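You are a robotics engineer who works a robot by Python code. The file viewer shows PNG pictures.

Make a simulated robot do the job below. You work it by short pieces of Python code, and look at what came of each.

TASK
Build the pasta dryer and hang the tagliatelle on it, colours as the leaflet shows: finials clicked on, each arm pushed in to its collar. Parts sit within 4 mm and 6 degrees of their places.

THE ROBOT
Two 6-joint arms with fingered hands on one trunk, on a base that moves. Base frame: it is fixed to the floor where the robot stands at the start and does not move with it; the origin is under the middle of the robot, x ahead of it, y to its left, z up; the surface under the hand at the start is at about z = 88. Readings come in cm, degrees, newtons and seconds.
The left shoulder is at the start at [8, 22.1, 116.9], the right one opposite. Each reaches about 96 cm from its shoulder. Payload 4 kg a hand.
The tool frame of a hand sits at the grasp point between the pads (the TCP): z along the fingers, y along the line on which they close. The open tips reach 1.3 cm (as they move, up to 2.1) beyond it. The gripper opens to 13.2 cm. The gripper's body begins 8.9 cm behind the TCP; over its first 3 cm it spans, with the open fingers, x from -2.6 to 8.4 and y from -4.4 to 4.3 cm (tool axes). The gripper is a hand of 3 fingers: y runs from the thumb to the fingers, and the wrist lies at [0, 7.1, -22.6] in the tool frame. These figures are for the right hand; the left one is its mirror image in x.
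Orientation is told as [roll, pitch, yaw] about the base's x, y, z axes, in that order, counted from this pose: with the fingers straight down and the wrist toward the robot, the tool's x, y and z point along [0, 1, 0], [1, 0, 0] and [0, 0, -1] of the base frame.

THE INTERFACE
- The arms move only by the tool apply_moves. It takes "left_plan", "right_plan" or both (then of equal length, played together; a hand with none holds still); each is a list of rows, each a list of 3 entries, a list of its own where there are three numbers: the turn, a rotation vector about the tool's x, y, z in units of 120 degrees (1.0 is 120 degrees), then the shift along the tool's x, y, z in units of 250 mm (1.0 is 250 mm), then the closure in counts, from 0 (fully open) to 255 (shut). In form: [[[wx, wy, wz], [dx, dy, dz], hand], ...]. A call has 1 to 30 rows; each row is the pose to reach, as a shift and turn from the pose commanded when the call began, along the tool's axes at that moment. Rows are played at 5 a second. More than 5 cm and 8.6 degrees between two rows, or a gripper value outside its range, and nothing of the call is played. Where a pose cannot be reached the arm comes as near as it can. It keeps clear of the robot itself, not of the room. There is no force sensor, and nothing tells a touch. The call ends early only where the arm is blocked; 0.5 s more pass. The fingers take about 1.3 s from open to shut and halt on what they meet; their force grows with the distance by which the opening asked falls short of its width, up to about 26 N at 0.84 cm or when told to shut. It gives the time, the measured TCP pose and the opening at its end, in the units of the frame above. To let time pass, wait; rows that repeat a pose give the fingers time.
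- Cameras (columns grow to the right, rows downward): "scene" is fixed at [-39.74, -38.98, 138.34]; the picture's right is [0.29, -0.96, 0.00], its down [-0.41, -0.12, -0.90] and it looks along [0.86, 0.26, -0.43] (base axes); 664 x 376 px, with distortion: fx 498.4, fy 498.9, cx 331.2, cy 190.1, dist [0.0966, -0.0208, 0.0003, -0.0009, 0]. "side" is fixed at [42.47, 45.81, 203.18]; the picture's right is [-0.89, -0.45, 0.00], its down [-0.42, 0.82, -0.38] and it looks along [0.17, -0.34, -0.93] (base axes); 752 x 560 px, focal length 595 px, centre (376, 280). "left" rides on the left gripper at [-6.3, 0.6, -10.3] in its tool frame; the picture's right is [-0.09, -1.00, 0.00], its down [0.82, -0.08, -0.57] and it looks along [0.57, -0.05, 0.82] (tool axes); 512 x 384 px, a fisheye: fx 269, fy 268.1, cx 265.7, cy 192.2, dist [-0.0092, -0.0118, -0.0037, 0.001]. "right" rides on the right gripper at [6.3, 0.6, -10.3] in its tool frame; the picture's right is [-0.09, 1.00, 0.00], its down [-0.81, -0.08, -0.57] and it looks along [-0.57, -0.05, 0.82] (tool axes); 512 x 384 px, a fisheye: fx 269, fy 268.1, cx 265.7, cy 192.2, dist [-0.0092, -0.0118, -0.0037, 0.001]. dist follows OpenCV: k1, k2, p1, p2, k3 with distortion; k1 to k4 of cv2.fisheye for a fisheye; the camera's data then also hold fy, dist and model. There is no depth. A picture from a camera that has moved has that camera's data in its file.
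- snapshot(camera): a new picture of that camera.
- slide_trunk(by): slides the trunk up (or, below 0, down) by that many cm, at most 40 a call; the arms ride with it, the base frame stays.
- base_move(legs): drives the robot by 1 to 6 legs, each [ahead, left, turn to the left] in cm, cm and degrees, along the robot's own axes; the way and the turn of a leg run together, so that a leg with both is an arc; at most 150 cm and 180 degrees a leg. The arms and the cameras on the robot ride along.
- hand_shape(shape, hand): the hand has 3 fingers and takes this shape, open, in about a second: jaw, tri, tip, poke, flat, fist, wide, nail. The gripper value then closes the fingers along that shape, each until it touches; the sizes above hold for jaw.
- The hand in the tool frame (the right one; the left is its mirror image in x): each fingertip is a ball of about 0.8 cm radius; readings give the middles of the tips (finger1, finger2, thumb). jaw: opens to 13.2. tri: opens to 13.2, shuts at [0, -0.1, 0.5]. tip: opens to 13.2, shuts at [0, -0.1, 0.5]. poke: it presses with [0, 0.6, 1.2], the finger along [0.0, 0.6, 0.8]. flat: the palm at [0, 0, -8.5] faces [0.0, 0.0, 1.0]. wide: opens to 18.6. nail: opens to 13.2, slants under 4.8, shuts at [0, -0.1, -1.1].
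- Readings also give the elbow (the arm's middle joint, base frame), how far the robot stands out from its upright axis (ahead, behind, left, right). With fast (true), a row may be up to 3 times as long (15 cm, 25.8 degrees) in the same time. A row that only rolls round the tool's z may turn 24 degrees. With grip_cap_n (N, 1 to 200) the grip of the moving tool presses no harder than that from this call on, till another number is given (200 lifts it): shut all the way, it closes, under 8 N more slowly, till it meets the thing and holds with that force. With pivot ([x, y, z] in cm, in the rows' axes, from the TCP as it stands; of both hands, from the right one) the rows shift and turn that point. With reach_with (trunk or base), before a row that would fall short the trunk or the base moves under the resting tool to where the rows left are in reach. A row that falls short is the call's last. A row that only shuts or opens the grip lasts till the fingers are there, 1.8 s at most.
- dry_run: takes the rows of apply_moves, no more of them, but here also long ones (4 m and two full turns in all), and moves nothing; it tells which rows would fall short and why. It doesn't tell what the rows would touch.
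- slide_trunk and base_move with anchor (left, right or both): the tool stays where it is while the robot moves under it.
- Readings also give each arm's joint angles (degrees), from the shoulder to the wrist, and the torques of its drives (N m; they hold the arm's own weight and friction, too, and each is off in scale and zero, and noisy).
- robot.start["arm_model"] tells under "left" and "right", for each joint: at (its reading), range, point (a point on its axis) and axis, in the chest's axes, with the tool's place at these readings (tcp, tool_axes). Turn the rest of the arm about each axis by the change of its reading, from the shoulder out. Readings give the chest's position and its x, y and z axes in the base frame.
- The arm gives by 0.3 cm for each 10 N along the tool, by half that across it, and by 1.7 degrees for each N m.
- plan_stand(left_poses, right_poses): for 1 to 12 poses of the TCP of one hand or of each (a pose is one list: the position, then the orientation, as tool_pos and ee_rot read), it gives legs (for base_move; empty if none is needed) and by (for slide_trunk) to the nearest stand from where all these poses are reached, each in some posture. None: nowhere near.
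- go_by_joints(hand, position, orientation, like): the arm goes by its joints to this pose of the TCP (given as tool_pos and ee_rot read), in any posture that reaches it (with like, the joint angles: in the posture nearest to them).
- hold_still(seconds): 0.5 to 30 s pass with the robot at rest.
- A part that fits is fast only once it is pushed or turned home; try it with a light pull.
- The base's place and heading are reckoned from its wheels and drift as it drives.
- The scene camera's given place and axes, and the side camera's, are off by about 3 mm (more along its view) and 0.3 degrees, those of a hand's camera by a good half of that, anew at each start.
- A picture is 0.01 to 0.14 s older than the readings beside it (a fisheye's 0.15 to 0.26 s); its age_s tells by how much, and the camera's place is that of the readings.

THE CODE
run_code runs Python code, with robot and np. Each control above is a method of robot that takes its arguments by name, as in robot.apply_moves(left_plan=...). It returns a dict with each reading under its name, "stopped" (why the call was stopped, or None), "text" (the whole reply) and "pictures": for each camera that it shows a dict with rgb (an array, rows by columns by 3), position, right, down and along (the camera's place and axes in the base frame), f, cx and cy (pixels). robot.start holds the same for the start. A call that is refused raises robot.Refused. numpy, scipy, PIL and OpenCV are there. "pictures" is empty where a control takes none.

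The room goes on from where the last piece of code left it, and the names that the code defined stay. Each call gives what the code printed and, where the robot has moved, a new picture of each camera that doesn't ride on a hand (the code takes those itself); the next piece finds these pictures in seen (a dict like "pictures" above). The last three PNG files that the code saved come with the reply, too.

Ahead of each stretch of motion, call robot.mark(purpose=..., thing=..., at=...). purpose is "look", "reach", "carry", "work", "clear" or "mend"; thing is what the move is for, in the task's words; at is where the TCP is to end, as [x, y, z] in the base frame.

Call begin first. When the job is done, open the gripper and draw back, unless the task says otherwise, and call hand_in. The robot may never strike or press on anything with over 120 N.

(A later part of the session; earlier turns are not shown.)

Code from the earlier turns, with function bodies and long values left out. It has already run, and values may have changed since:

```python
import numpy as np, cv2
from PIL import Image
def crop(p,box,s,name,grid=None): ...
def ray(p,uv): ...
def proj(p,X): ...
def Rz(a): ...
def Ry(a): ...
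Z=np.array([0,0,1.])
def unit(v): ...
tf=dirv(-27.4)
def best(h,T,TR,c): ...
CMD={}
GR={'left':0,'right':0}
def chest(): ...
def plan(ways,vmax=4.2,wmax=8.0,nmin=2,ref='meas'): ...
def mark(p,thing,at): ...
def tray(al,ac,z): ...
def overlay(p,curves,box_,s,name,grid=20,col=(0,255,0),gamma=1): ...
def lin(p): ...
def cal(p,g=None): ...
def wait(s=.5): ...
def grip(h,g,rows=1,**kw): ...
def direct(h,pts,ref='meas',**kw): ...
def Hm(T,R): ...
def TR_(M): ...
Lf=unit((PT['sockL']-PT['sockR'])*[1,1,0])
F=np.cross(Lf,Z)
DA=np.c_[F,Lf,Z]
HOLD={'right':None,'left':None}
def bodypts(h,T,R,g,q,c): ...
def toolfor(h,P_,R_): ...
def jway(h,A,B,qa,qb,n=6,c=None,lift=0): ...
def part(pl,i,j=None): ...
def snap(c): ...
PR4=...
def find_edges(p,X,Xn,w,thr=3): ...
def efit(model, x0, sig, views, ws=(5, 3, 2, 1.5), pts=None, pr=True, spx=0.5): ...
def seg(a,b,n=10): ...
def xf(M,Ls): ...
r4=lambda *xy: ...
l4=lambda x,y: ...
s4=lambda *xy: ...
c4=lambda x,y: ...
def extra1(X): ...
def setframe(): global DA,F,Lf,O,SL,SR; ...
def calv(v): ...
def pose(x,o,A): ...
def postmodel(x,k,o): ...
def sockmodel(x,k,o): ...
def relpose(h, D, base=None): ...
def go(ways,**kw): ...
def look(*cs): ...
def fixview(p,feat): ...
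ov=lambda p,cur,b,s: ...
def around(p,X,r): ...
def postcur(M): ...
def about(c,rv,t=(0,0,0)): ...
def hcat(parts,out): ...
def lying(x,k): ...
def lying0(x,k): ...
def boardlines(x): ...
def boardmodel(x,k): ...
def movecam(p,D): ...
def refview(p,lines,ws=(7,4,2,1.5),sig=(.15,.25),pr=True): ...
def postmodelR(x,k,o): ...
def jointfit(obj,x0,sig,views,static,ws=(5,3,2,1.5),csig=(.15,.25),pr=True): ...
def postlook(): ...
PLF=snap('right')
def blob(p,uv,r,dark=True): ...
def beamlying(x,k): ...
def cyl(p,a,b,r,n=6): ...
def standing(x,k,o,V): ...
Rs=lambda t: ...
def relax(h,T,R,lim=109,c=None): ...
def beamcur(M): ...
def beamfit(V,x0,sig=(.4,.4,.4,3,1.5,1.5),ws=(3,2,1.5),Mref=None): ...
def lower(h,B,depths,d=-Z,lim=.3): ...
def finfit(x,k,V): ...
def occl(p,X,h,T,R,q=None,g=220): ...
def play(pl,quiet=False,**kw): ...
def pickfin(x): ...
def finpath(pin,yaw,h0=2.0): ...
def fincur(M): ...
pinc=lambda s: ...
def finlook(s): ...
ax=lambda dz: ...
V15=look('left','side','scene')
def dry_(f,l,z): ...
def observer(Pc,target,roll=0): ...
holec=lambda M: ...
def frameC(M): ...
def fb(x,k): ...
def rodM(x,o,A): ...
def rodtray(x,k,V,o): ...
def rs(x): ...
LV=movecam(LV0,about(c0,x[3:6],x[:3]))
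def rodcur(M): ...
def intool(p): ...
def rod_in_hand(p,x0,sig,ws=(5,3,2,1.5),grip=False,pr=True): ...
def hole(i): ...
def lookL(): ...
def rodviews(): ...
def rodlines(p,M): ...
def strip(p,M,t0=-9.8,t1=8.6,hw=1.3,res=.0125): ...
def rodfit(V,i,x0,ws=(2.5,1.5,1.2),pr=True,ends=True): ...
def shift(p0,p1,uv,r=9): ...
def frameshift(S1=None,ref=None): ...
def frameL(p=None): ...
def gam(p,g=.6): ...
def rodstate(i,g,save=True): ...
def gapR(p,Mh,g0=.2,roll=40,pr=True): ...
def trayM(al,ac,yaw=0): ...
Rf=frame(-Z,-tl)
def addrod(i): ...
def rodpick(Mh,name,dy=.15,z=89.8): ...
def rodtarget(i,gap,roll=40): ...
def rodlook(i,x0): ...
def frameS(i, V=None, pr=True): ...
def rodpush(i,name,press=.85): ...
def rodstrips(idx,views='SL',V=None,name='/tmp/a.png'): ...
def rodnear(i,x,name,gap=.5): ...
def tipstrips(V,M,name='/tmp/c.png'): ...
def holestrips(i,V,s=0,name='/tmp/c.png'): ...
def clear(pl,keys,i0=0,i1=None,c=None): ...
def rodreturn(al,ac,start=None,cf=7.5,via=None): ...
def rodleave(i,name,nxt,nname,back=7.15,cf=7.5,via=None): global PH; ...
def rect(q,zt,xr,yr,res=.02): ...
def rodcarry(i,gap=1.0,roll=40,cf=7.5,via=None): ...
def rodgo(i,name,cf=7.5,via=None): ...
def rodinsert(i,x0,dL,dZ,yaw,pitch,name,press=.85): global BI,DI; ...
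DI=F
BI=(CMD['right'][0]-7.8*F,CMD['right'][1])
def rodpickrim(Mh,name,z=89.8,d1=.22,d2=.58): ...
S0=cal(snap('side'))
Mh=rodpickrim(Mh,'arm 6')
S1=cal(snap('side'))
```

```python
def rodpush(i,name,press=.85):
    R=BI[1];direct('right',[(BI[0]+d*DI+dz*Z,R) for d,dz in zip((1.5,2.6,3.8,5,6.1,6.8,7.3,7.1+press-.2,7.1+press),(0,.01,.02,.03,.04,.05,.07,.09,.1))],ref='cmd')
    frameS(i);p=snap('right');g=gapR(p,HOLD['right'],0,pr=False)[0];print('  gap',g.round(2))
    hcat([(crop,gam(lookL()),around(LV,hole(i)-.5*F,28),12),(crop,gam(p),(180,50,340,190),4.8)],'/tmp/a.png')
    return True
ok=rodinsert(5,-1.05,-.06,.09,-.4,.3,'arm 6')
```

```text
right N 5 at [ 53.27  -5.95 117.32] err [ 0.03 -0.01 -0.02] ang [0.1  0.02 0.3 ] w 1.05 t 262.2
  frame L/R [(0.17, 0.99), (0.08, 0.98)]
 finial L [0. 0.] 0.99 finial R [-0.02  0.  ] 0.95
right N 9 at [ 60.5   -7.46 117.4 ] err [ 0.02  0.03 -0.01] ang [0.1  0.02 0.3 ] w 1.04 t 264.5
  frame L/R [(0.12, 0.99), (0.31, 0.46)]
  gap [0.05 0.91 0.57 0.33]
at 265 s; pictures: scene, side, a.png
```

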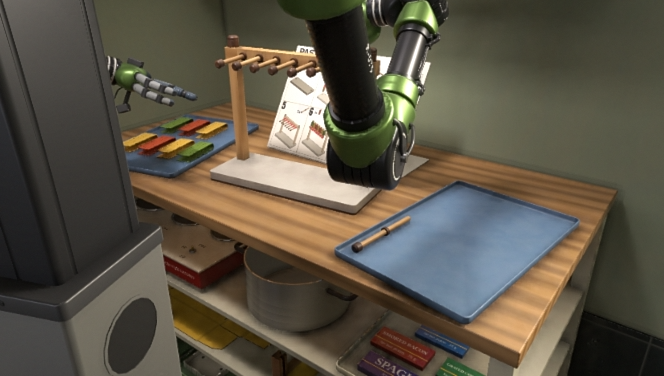

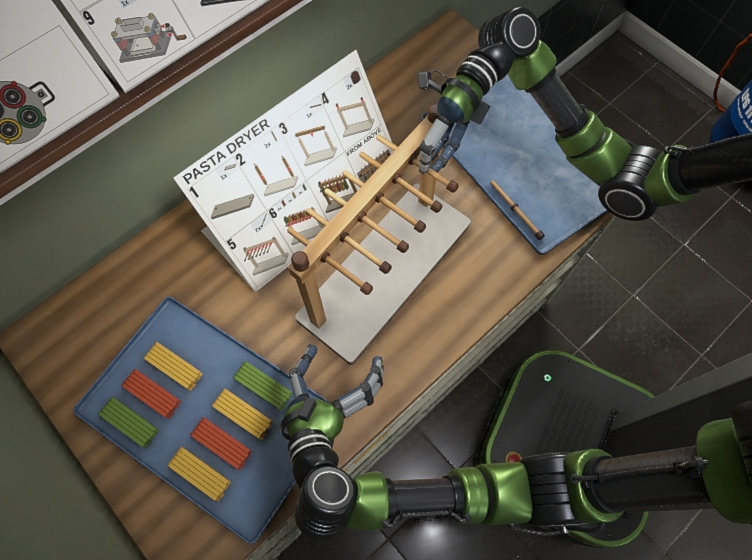

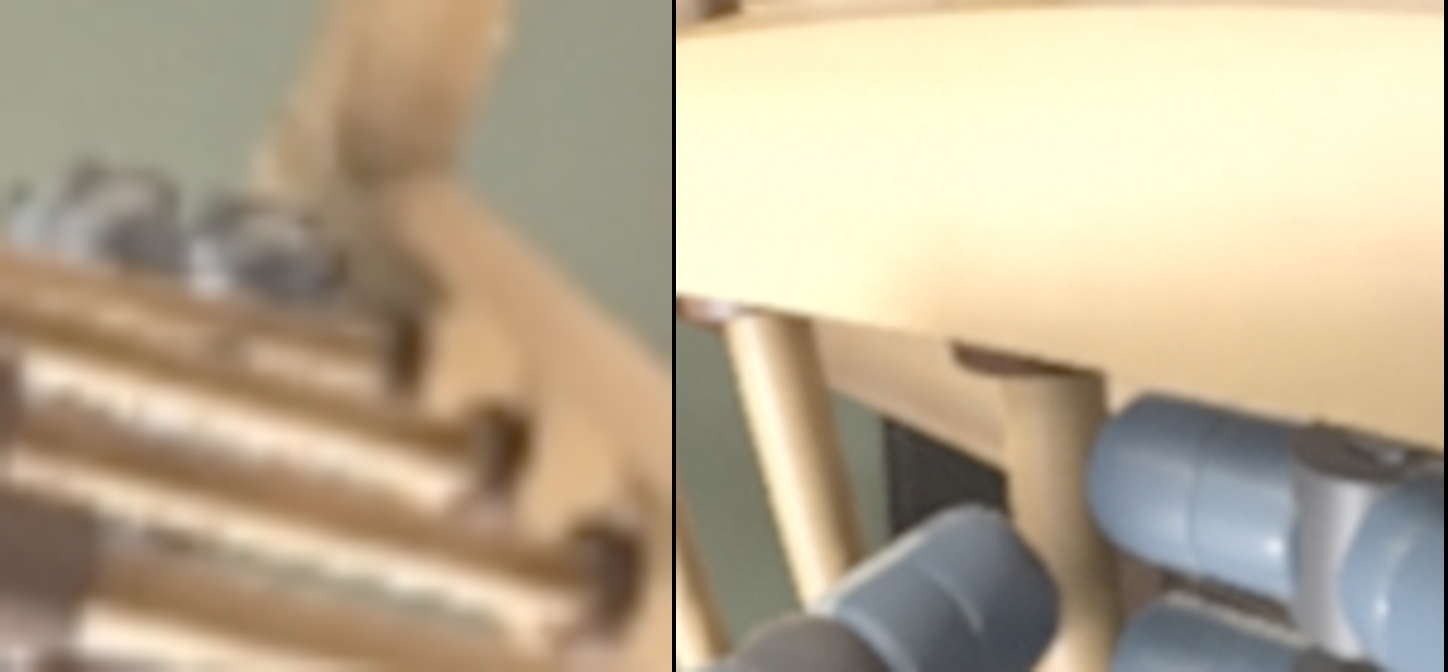

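```python
BI=(BI[0]+.07*Z,BI[1])
sv=(GR['right'],HOLD['right']);GR['right']=222;HOLD['right']=None
for cf in (3,5,7):
    pl=rodreturn(51.4,-.55,start=(BI[0]+7.2*DI,BI[1]),cf=cf);print(cf,len(pl['right']),clear(pl,['postR','finR'],3),clear(pl,['postR','finR'],0))
GR['right'],HOLD['right']=sv
```

```text
3 14 (2.8, 'finR', 3, 3) (0.1, 'finR', 1, 6)
5 14 (2.8, 'finR', 3, 3) (0.1, 'finR', 1, 6)
7 15 (2.3, 'finR', 3, 3) (0.1, 'finR', 1, 6)
at 265 s; pictures: none, as the robot has not moved
```

```python
def rodreturn(al,ac,start=None,cf=7.5,via=None):
    T,R=start or CMD['right'];H=(tray(al-2.9,ac,94.2),Rf)
    A0=(T-1.3*R[:,2]-.9*F,R);A=(T-3.0*R[:,2]-2.0*F,R);A2=(A[0]-1.2*R[:,2]-2.0*F-1*Lf,R)
    Tb=H[0]+2.5*Z if via is None else tray(*via);B1=(Tb,relax('right',Tb,Rf))
    way=[A0+(222,2.0),A+(222,1.5),A2]
    for k,(T_,R_) in enumerate(jway('right',A2,B1,best('right',*A2,chest()),best('right',*B1,chest()),6)):
        t=(k+1)/6;T2=T_+np.sin(np.pi*t)*(-cf*F+2*Z);way.append((T2,relax('right',T2,R_)))
    if via is not None: way.append((H[0]+2*Z-2*tf,Rf))
    return plan({'right':way+[H+(None,1.4)]},ref='cmd',vmax=4.0,wmax=7)
sv=(GR['right'],HOLD['right']);GR['right']=222;HOLD['right']=None;addrod(5)
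for cf in (2,3,4):
    pl=rodreturn(51.4,-.55,start=(BI[0]+7.2*DI,BI[1]),cf=cf);print(cf,len(pl['right']),clear(pl,['postR','finR'],3),clear(pl,['postR','finR'],0),clear(pl,['rod5'],3),clear(pl,['rod4'],0))
print([(DA.T@(p[0]-pl['right'][0][0])).round(1).tolist() for p in pl['right'][:6]])
GR['right'],HOLD['right']=sv
```

```text
2 14 (2.7, 'finR', 6, 27) (0.1, 'finR', 0, 6) (1.6, 'rod5', 3, 0) (1.7, 'rod4', 0, 2)
3 14 (2.9, 'finR', 3, 3) (0.1, 'finR', 0, 6) (1.6, 'rod5', 3, 0) (1.7, 'rod4', 0, 2)
4 15 (2.8, 'finR', 3, 3) (0.1, 'finR', 0, 6) (1.3, 'rod5', 3, 0) (1.7, 'rod4', 0, 2)
[[0.0, 0.0, 0.0], [-0.4, -0.1, 0.1], [-1.2, -0.6, 0.7], [-2.5, -1.7, 2.0], [-4.9, -3.9, 3.1], [-6.7, -5.3, -0.1]]
at 265 s; pictures: none, as the robot has not moved
```

```python
Mh=rodleave(5,'arm 6',(51.4,-.55),'arm 7',back=7.2,cf=3)
q=intool(PH);hcat([rect(gam(q,.7),z_,(-3,7),(-5,2),.016) for z_ in (4.55,4.94,5.82)],'/tmp/c.png')
```

```text
clear (2.9, 'finR', 3, 3)
right N 2 at [ 59.64  -7.35 117.47] err [-0.11 -0.01  0.09] ang [ 0.09 -0.06  0.33] w 1.04 t 265.3
  frame L/R [(0.17, 0.99), (0.06, 0.57)]
  gap [0.06 0.51 0.42 0.36]
right w 1.64 [[1.26, 1.48, 0.54], [-1.21, 1.51, 0.43], [0.0, -1.61, 0.33]] [ 59.63  -7.35 117.47]
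right N 13 margin 13 maxdq 6 min|q6| 92 qend [ 12.  -7.   0. 120.  39. -98. 116.] {'table': (4.9, 13, 0), 'trayparts': (2.7, 13, 0), 'postR': (1.0, 0, 6), 'beam': (0.7, 0, 3), 'finR': (0.9, 0, 6), 'rod4': (1.7, 0, 2), 'rod5': (-0.4, 0, 0)}
 arm-arm 30.4 0
right N 13 at [ 42.84 -22.94  94.17] err [ 0.03 -0.13 -0.03] ang [-0.05 -0.09  0.  ] w 1.73 t 269.5
fit [2.921, -0.022, -5.292, -0.259, 0.086]
 sd [0.026, 0.007, 0.073, 0.078, 0.286]
   R [-0.3, 0.3, -0.1, 0.4, 0.0, -0.1, 0.3, -0.1, 0.1, -0.1, 0.0]
rod in tool [2.92 0.02 5.29] dir [1.   0.01 0.  ] tip [10.17  0.05  5.3 ]
 finial L [-0.   -0.01] 0.99 finial R [0. 0.] 0.99
at 270 s; pictures: scene, side, a.png, b.png, c.png
```

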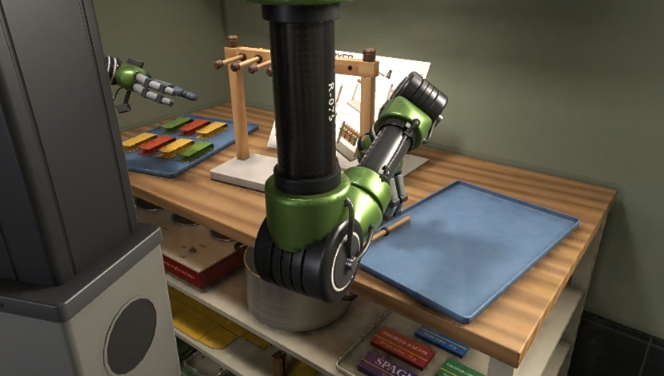

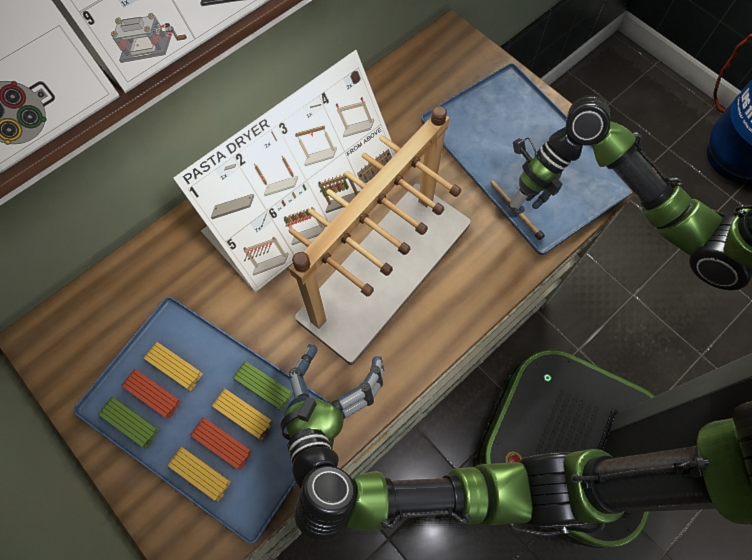

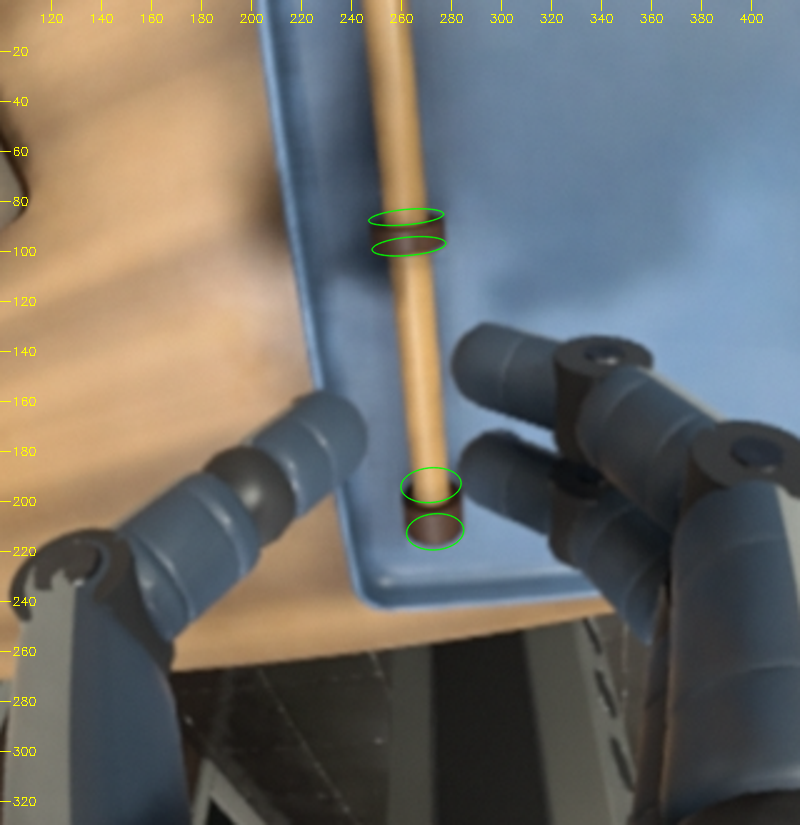

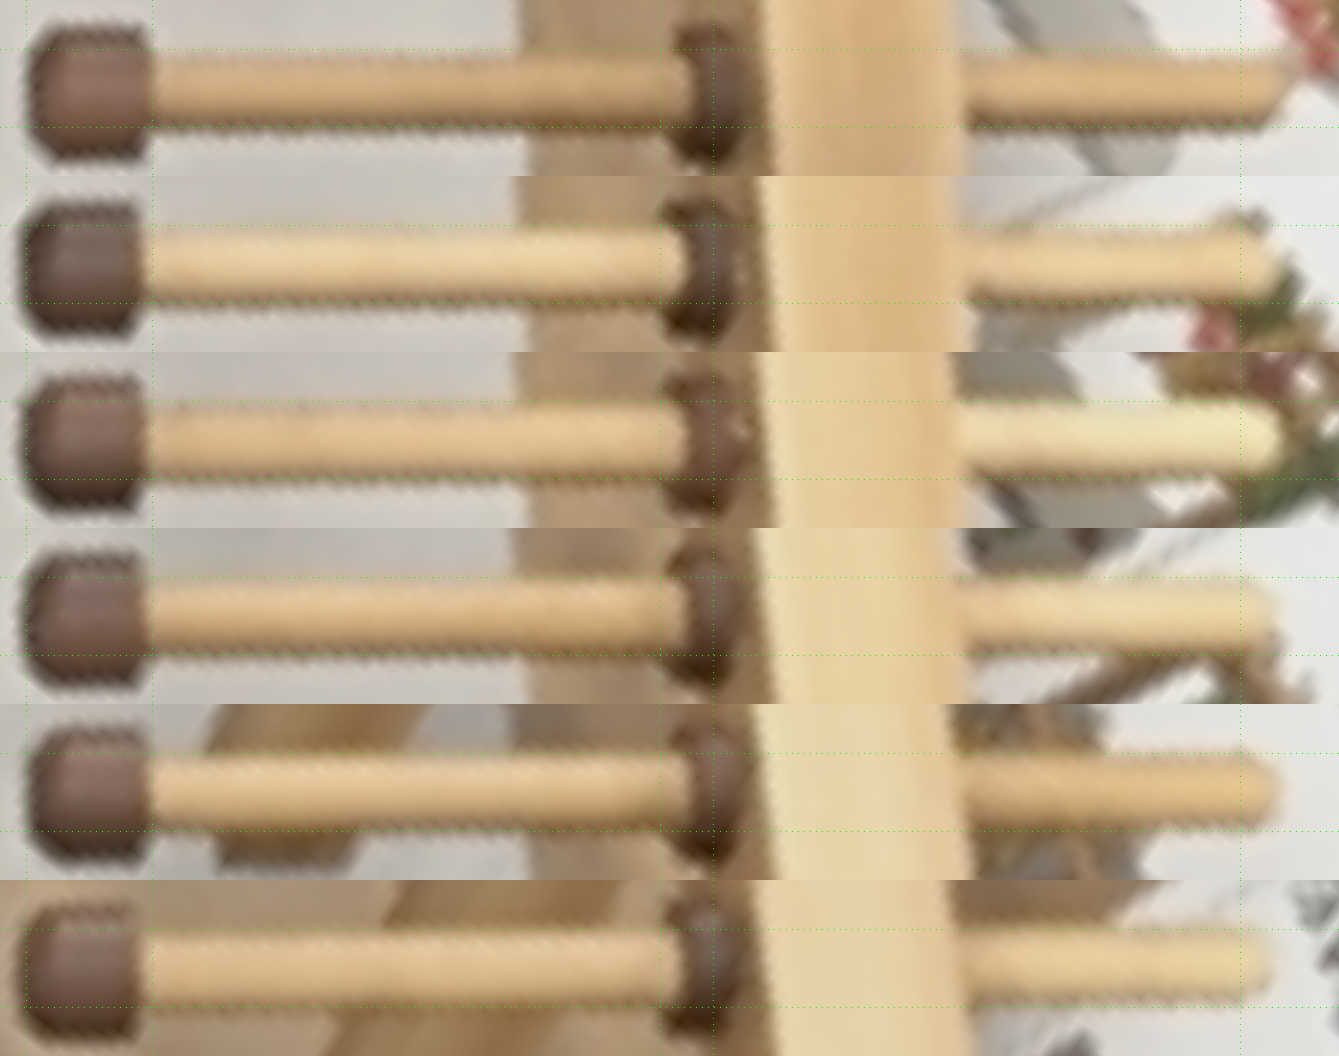

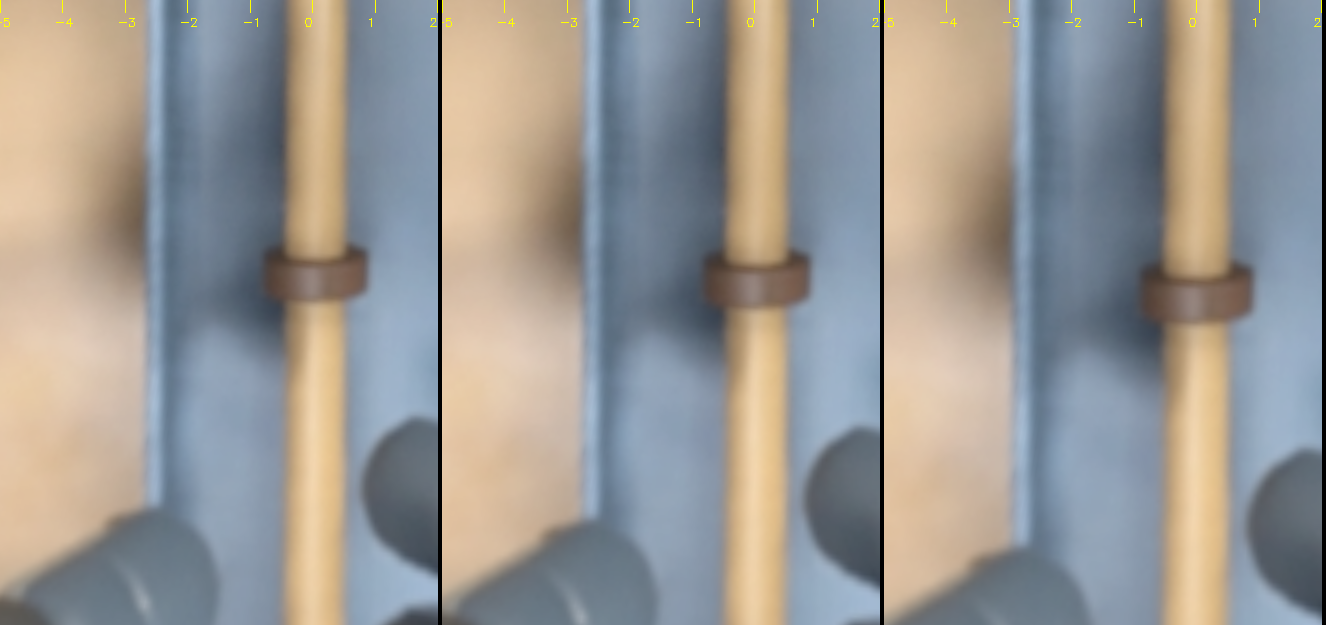

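```python
PH=snap('right');Mh=rod_in_hand(PH,[2.9,0,5.0,0,0],[.4,.4,.2,2,.3])
if abs(Mh[2,3]-4.9)<.2:
    S0=cal(snap('side'));Mh=rodpickrim(Mh,'arm 7');S1=cal(snap('side'));print(shift(S0,S1,(513,67),8))
    RB=np.array([0.1,0.03,.07,0,.4])
    for cf in (2,3,5):
        pl=rodcarry(6,cf=cf);print(cf,len(pl['right']),clear(pl,['postR','finR'],0,-3),clear(pl,['postR','finR']),clear(pl,['rod5']))
```

```text
fit [2.919, -0.023, -5.294, -0.265, 0.086]
 sd [0.026, 0.007, 0.073, 0.078, 0.287]
   R [-0.3, 0.2, -0.1, 0.5, 0.1, -0.2, 0.2, -0.2, 0.0, -0.1, -0.0]
rod in tool [2.92 0.02 5.29] dir [1.   0.01 0.  ] tip [10.17  0.06  5.31]
at 270 s; pictures: none, as the robot has not moved
```

```python
wait()
PH=snap('right');Mh=rod_in_hand(PH,[2.9,0,5.0,0,0],[.4,.4,.2,2,.3])
if abs(Mh[2,3]-4.9)<.2:
    S0=cal(snap('side'));Mh=rodpickrim(Mh,'arm 7');S1=cal(snap('side'));print(shift(S0,S1,(513,67),8))
    RB=np.array([0.1,0.03,.07,0,.4])
    for cf in (2,3,5):
        pl=rodcarry(6,cf=cf);print(cf,len(pl['right']),clear(pl,['postR','finR'],0,-3),clear(pl,['postR','finR']),clear(pl,['rod5']))
```

```text
fit [2.924, -0.021, -4.994, -0.354, 0.134]
 sd [0.026, 0.006, 0.071, 0.074, 0.289]
   R [-0.3, 0.2, -0.1, 0.5, 0.0, -0.3, 0.3, -0.2, 0.0, 0.0, -0.0]
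rod in tool [2.92 0.02 4.99] dir [1.   0.01 0.  ] tip [10.17  0.07  5.01]
right N 9 at [ 42.27 -23.28  89.8 ] err [-0.02 -0.08  0.22] ang [-0.05 -0.09  0.  ] w 1.04 t 272.0
right N 3 at [ 42.31 -23.1   92.68] err [ 0.02  0.1  -0.12] ang [ 0.04 -0.13 -0.  ] w 1.04 t 273.1
fit [3.179, 0.025, -0.445, -0.196, 2.221]
 sd [0.031, 0.006, 0.073, 0.074, 0.386]
   R [0.2, -0.2, -0.2, 0.1, -0.0, 0.2, 0.1, -0.1, 0.4, -0.7, 0.5]
rod in tool [ 3.18 -0.02  0.44] dir [1.   0.   0.04] tip [10.42  0.    0.73]
(array([ 0.  , -0.01], dtype=float32), 0.99949049949646)
2 12 (3.5, 'postR', 9, 56) (2.5, 'postR', 11, 56) (2.7, 'rod5', 11, 2)
3 12 (3.4, 'postR', 9, 56) (2.5, 'postR', 11, 56) (2.7, 'rod5', 11, 2)
5 12 (3.3, 'postR', 9, 56) (2.5, 'postR', 11, 56) (2.7, 'rod5', 11, 2)
at 273 s; pictures: scene, side, a.png
```

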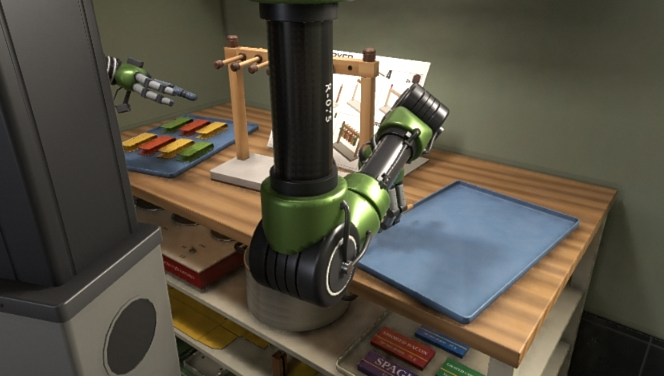

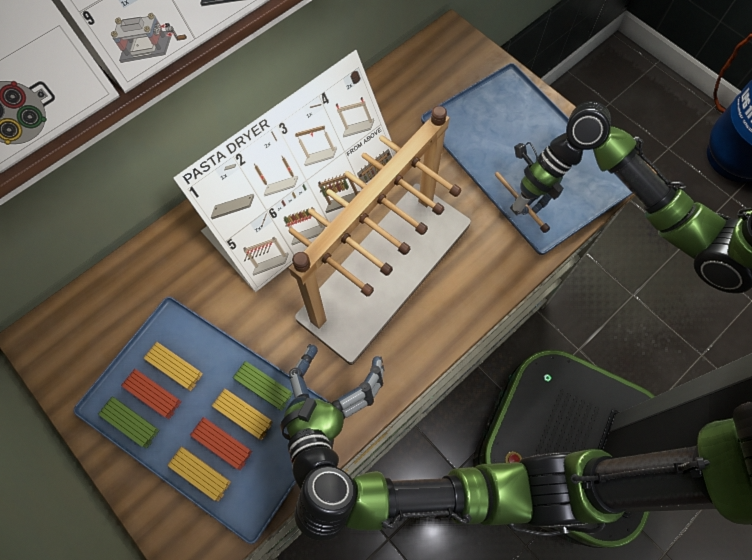

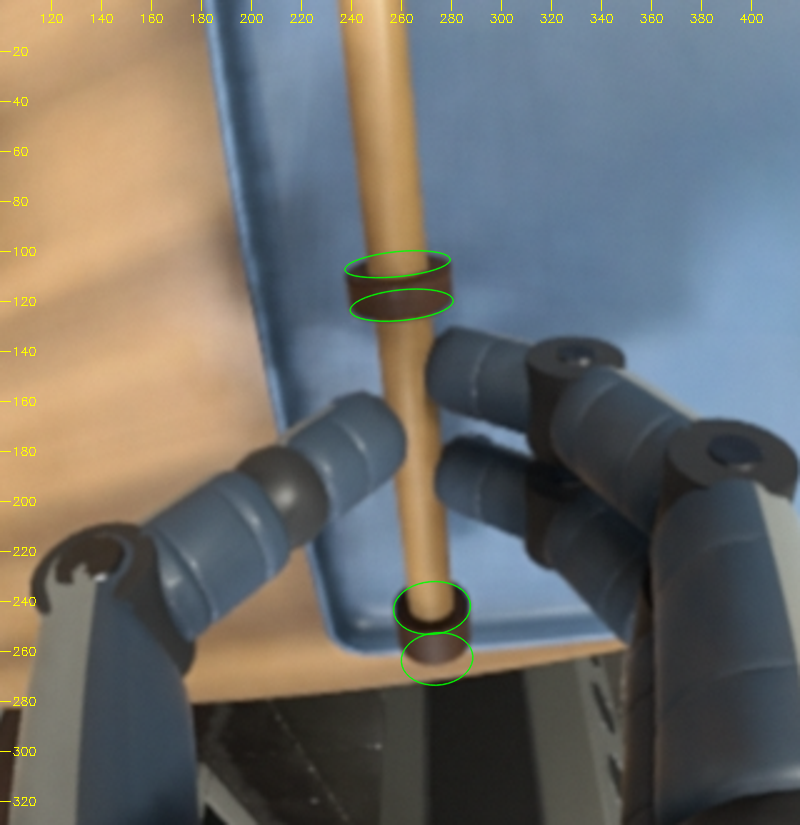

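```python
HOLD['right']=rodM(np.array([3.2,.04,-.42,-.25,-.1]),np.zeros(3),np.diag([1.,-1,-1]));print(HOLD['right'])
V,x,M=rodgo(6,'arm 7',cf=3)
```

```text
[[ 1.    0.   -0.    3.2 ]
 [ 0.   -1.   -0.   -0.04]
 [-0.    0.   -1.    0.42]
 [ 0.    0.    0.    1.  ]]
clear (2.5, 'postR', 11, 56)
right N 11 margin 12 maxdq 7 min|q6| 96 qend [ 11.  13.   0. 120.  82. -96. 133.] {'table': (3.5, 0, 0), 'trayparts': (1.3, 0, 0), 'postR': (2.5, 11, 56), 'beam': (0.6, 11, 56), 'finR': (2.5, 11, 56), 'rod5': (2.7, 11, 2)}
 arm-arm 32.9 11
right N 11 at [ 50.67 -10.08 117.34] err [-0.04 -0.05  0.02] ang [-0.   -0.01 -0.12] w 0.95 t 275.6
rod in tool [ 3.29 -0.11  0.35] dir [ 1.    0.   -0.02] tip [10.54 -0.1   0.23]
fit [-1.036, 0.061, 0.312, -0.033, -0.284, 0.151, -0.114]
 sd [0.028, 0.024, 0.023, 0.197, 0.254, 0.018, 0.011]
   L [0.2, 0.1, 0.1, -0.2, -0.5, 0.4, -0.9, 0.2, -0.0, 0.1]
   S [0.2, 0.0, -0.2, 0.0, -0.2, -0.0, 0.3, None, None, -0.0]
tip-hole (F,Lf,Z) [-1.04  0.06  0.31] yaw,pitch [-0.03 -0.28]
 finial L [-0.   -0.01] 0.99 finial R [0. 0.] 1.0
  frame L/R [(0.12, 0.99), (0.1, 0.94)]
at 276 s; pictures: scene, side, b.png, c.png
```

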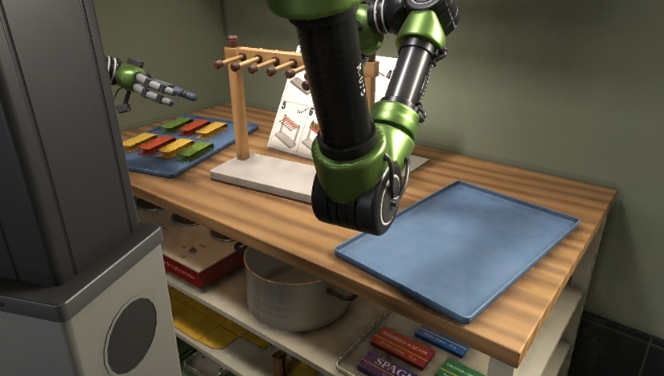

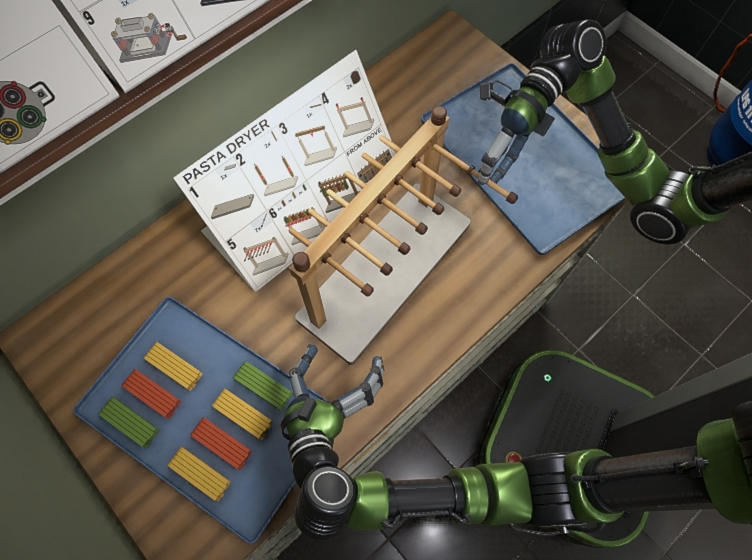

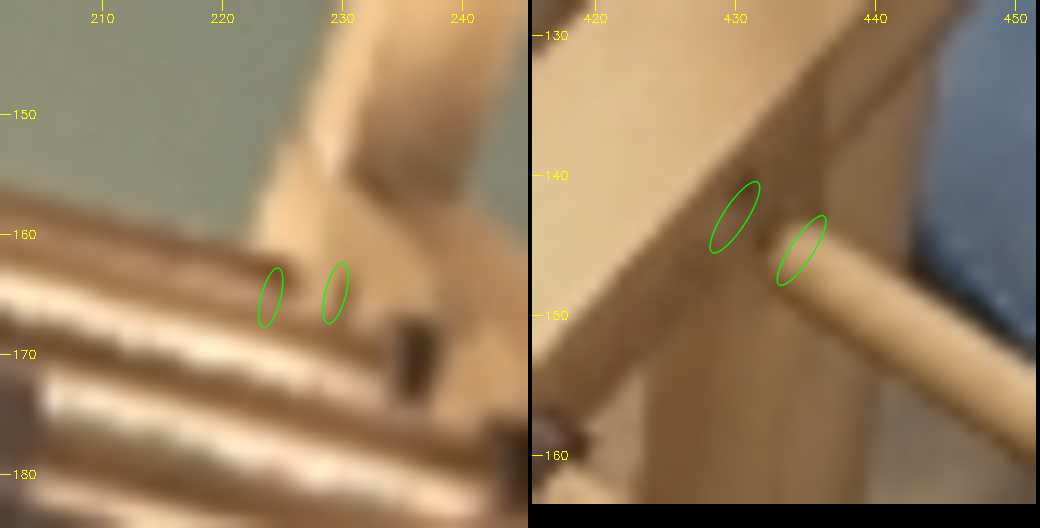

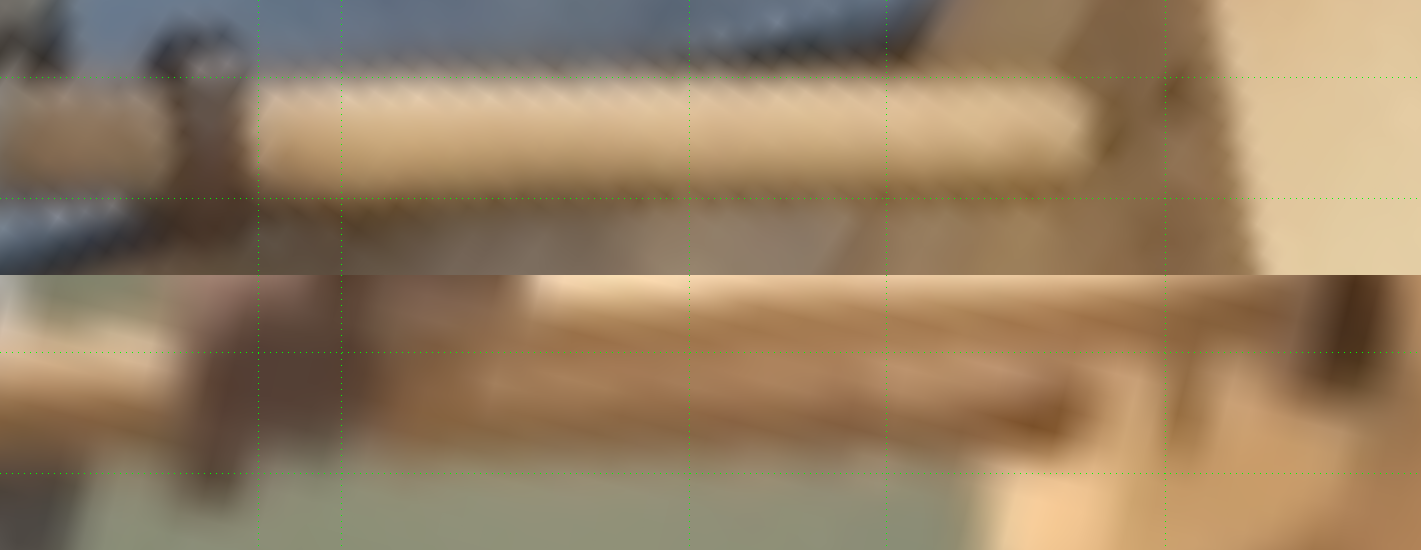

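```python
ok=rodinsert(6,-1.04,-.04,-.04,0,-.1,'arm 7')
```

```text
right N 5 at [ 52.36 -10.48 117.38] err [ 0.1  -0.09  0.1 ] ang [-0.02 -0.08 -0.19] w 0.96 t 277.5
  frame L/R [(0.26, 0.99), (0.07, 0.91)]
 finial L [-0.   -0.01] 0.99 finial R [ 0. -0.] 0.99
right N 9 at [ 59.47 -11.86 117.34] err [-0.03  0.05 -0.05] ang [-0.   -0.01 -0.12] w 0.88 t 279.9
  frame L/R [(0.14, 1.0), (-0.6, 0.52)]
  gap [-0.21  1.07  2.55 -0.1 ]
at 280 s; pictures: scene, side, a.png
```

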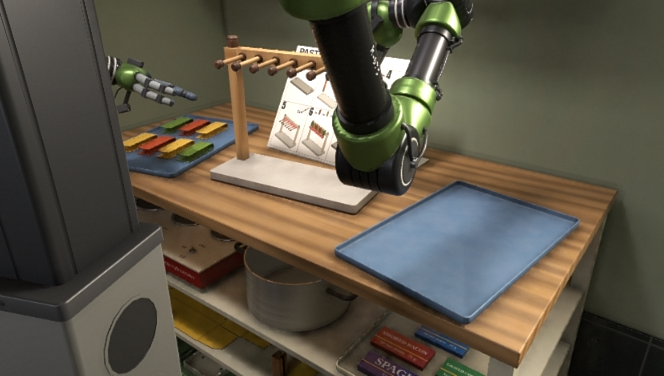

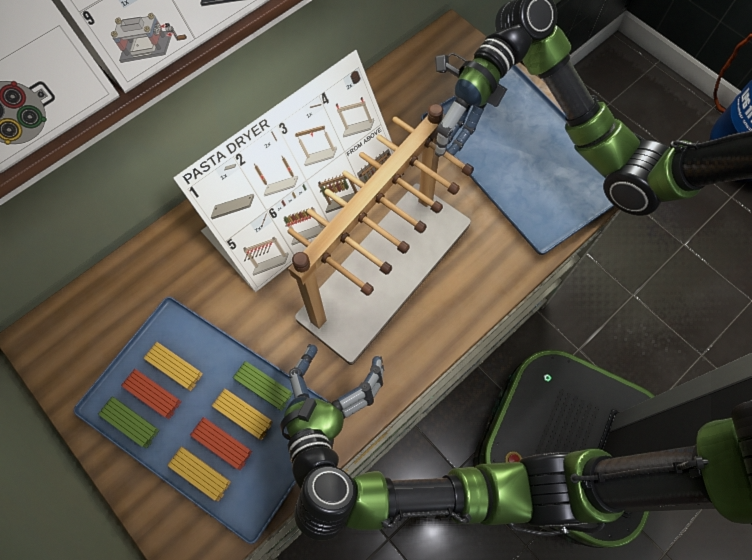

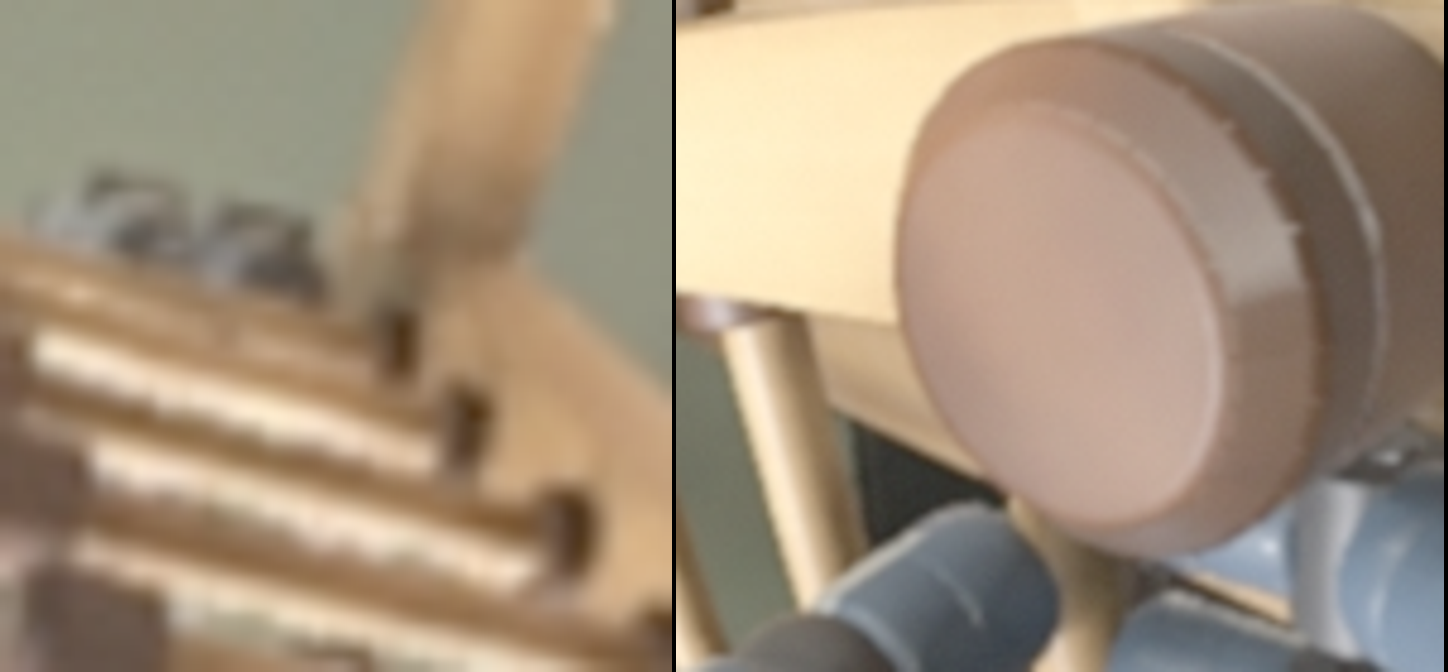

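```python
V=rodviews();fs=frameshift(V['S'])
rows=[]
for i in (4,5,6):
    s=fs[0][0]+(fs[1][0]-fs[0][0])*(i+.6)/7.2
    M=Hm(hole(i)+DA@[-.15+s*.88,.1,.13],DA@Rz(-.4)@Ry(-1.0));rows.append(strip(gam(V['S'],.8),M,hw=1.1,res=.0125))
Image.fromarray(np.vstack(rows)).save('/tmp/a.png')
hcat([(crop,PR4,(0,0,512,384),1.35),(crop,PLF,(0,0,512,384),1.35)],'/tmp/b.png')
hcat([(crop,V15['L'],(0,0,512,384),1.35),(crop,lookL(),(0,0,512,384),1.35)],'/tmp/c.png')
```

```text
finial L [0.03 0.03] 0.96 finial R [0.66 0.02] 0.86
at 280 s; pictures: a.png, b.png, c.png
```

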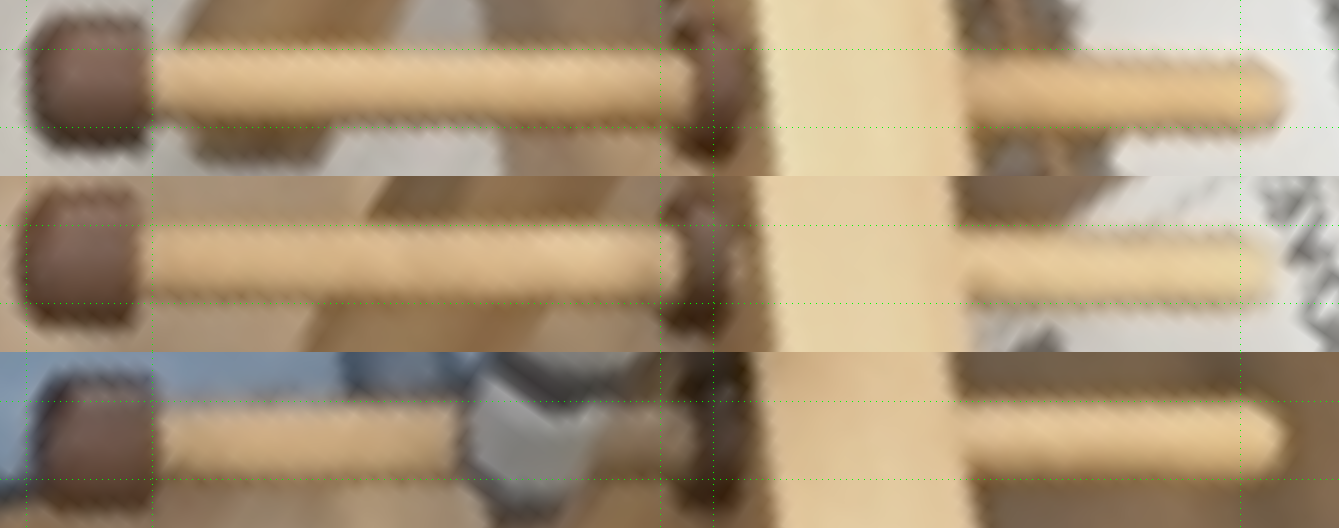

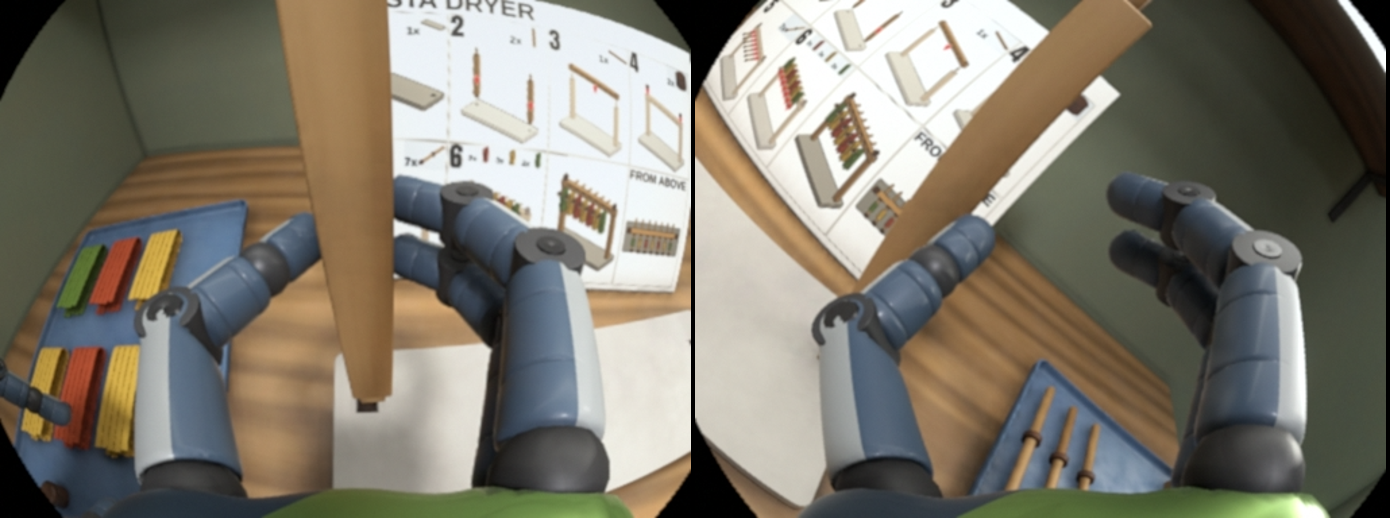

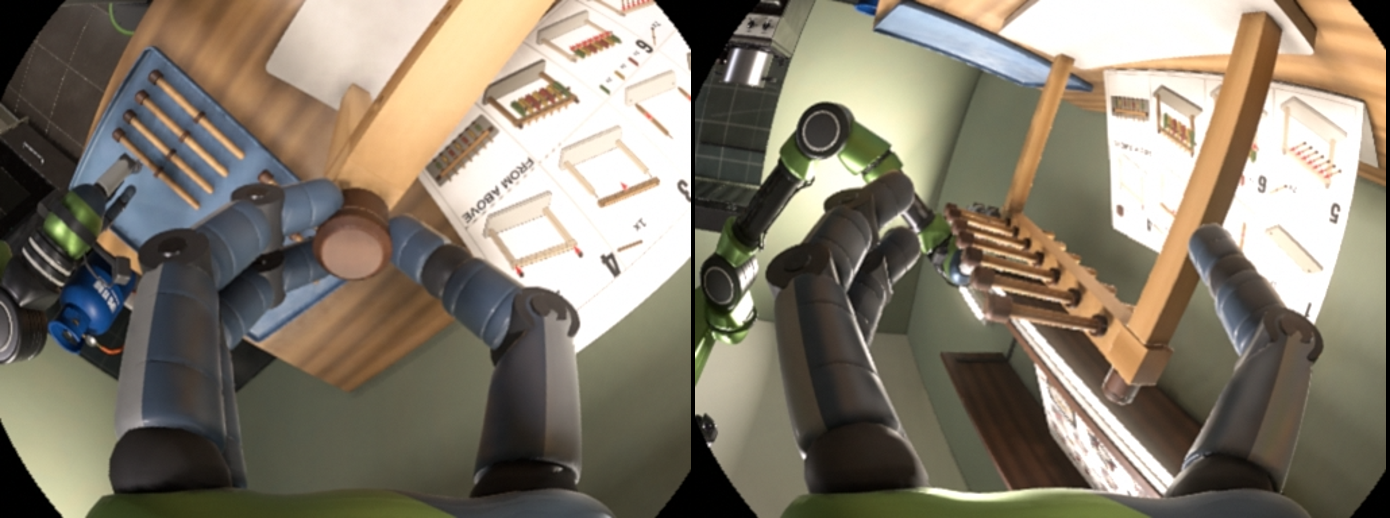

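```python
def undist(p,uvc,fov=14,n=700,rot=0):
    d=unit(ray(p,np.array(uvc,float))) if np.ndim(ray(p,np.array(uvc,float)))==1 else None
    r=unit(np.cross(d,Z));u=np.cross(r,d);t=np.tan(np.radians(fov));s=np.linspace(-t,t,n)
    X=p['position']+30*(d+s[None,:,None]*r-s[:,None,None]*u)
    uv=proj(p,X.reshape(-1,3)).reshape(n,n,2).astype(np.float32)
    return cv2.remap(p['rgb'],uv[...,0],uv[...,1],cv2.INTER_LANCZOS4)
hcat([undist(PR4,(482,175),7),undist(V15['L'],(343,112),8)],'/tmp/a.png')
hcat([undist(PLF,(138,152),8),undist(lookL(),(322,78),6)],'/tmp/b.png')
hcat([undist(PLF,(103,110),11),undist(PLF,(62,68),10)],'/tmp/c.png')
```

```text
at 280 s; pictures: a.png, b.png, c.png
```

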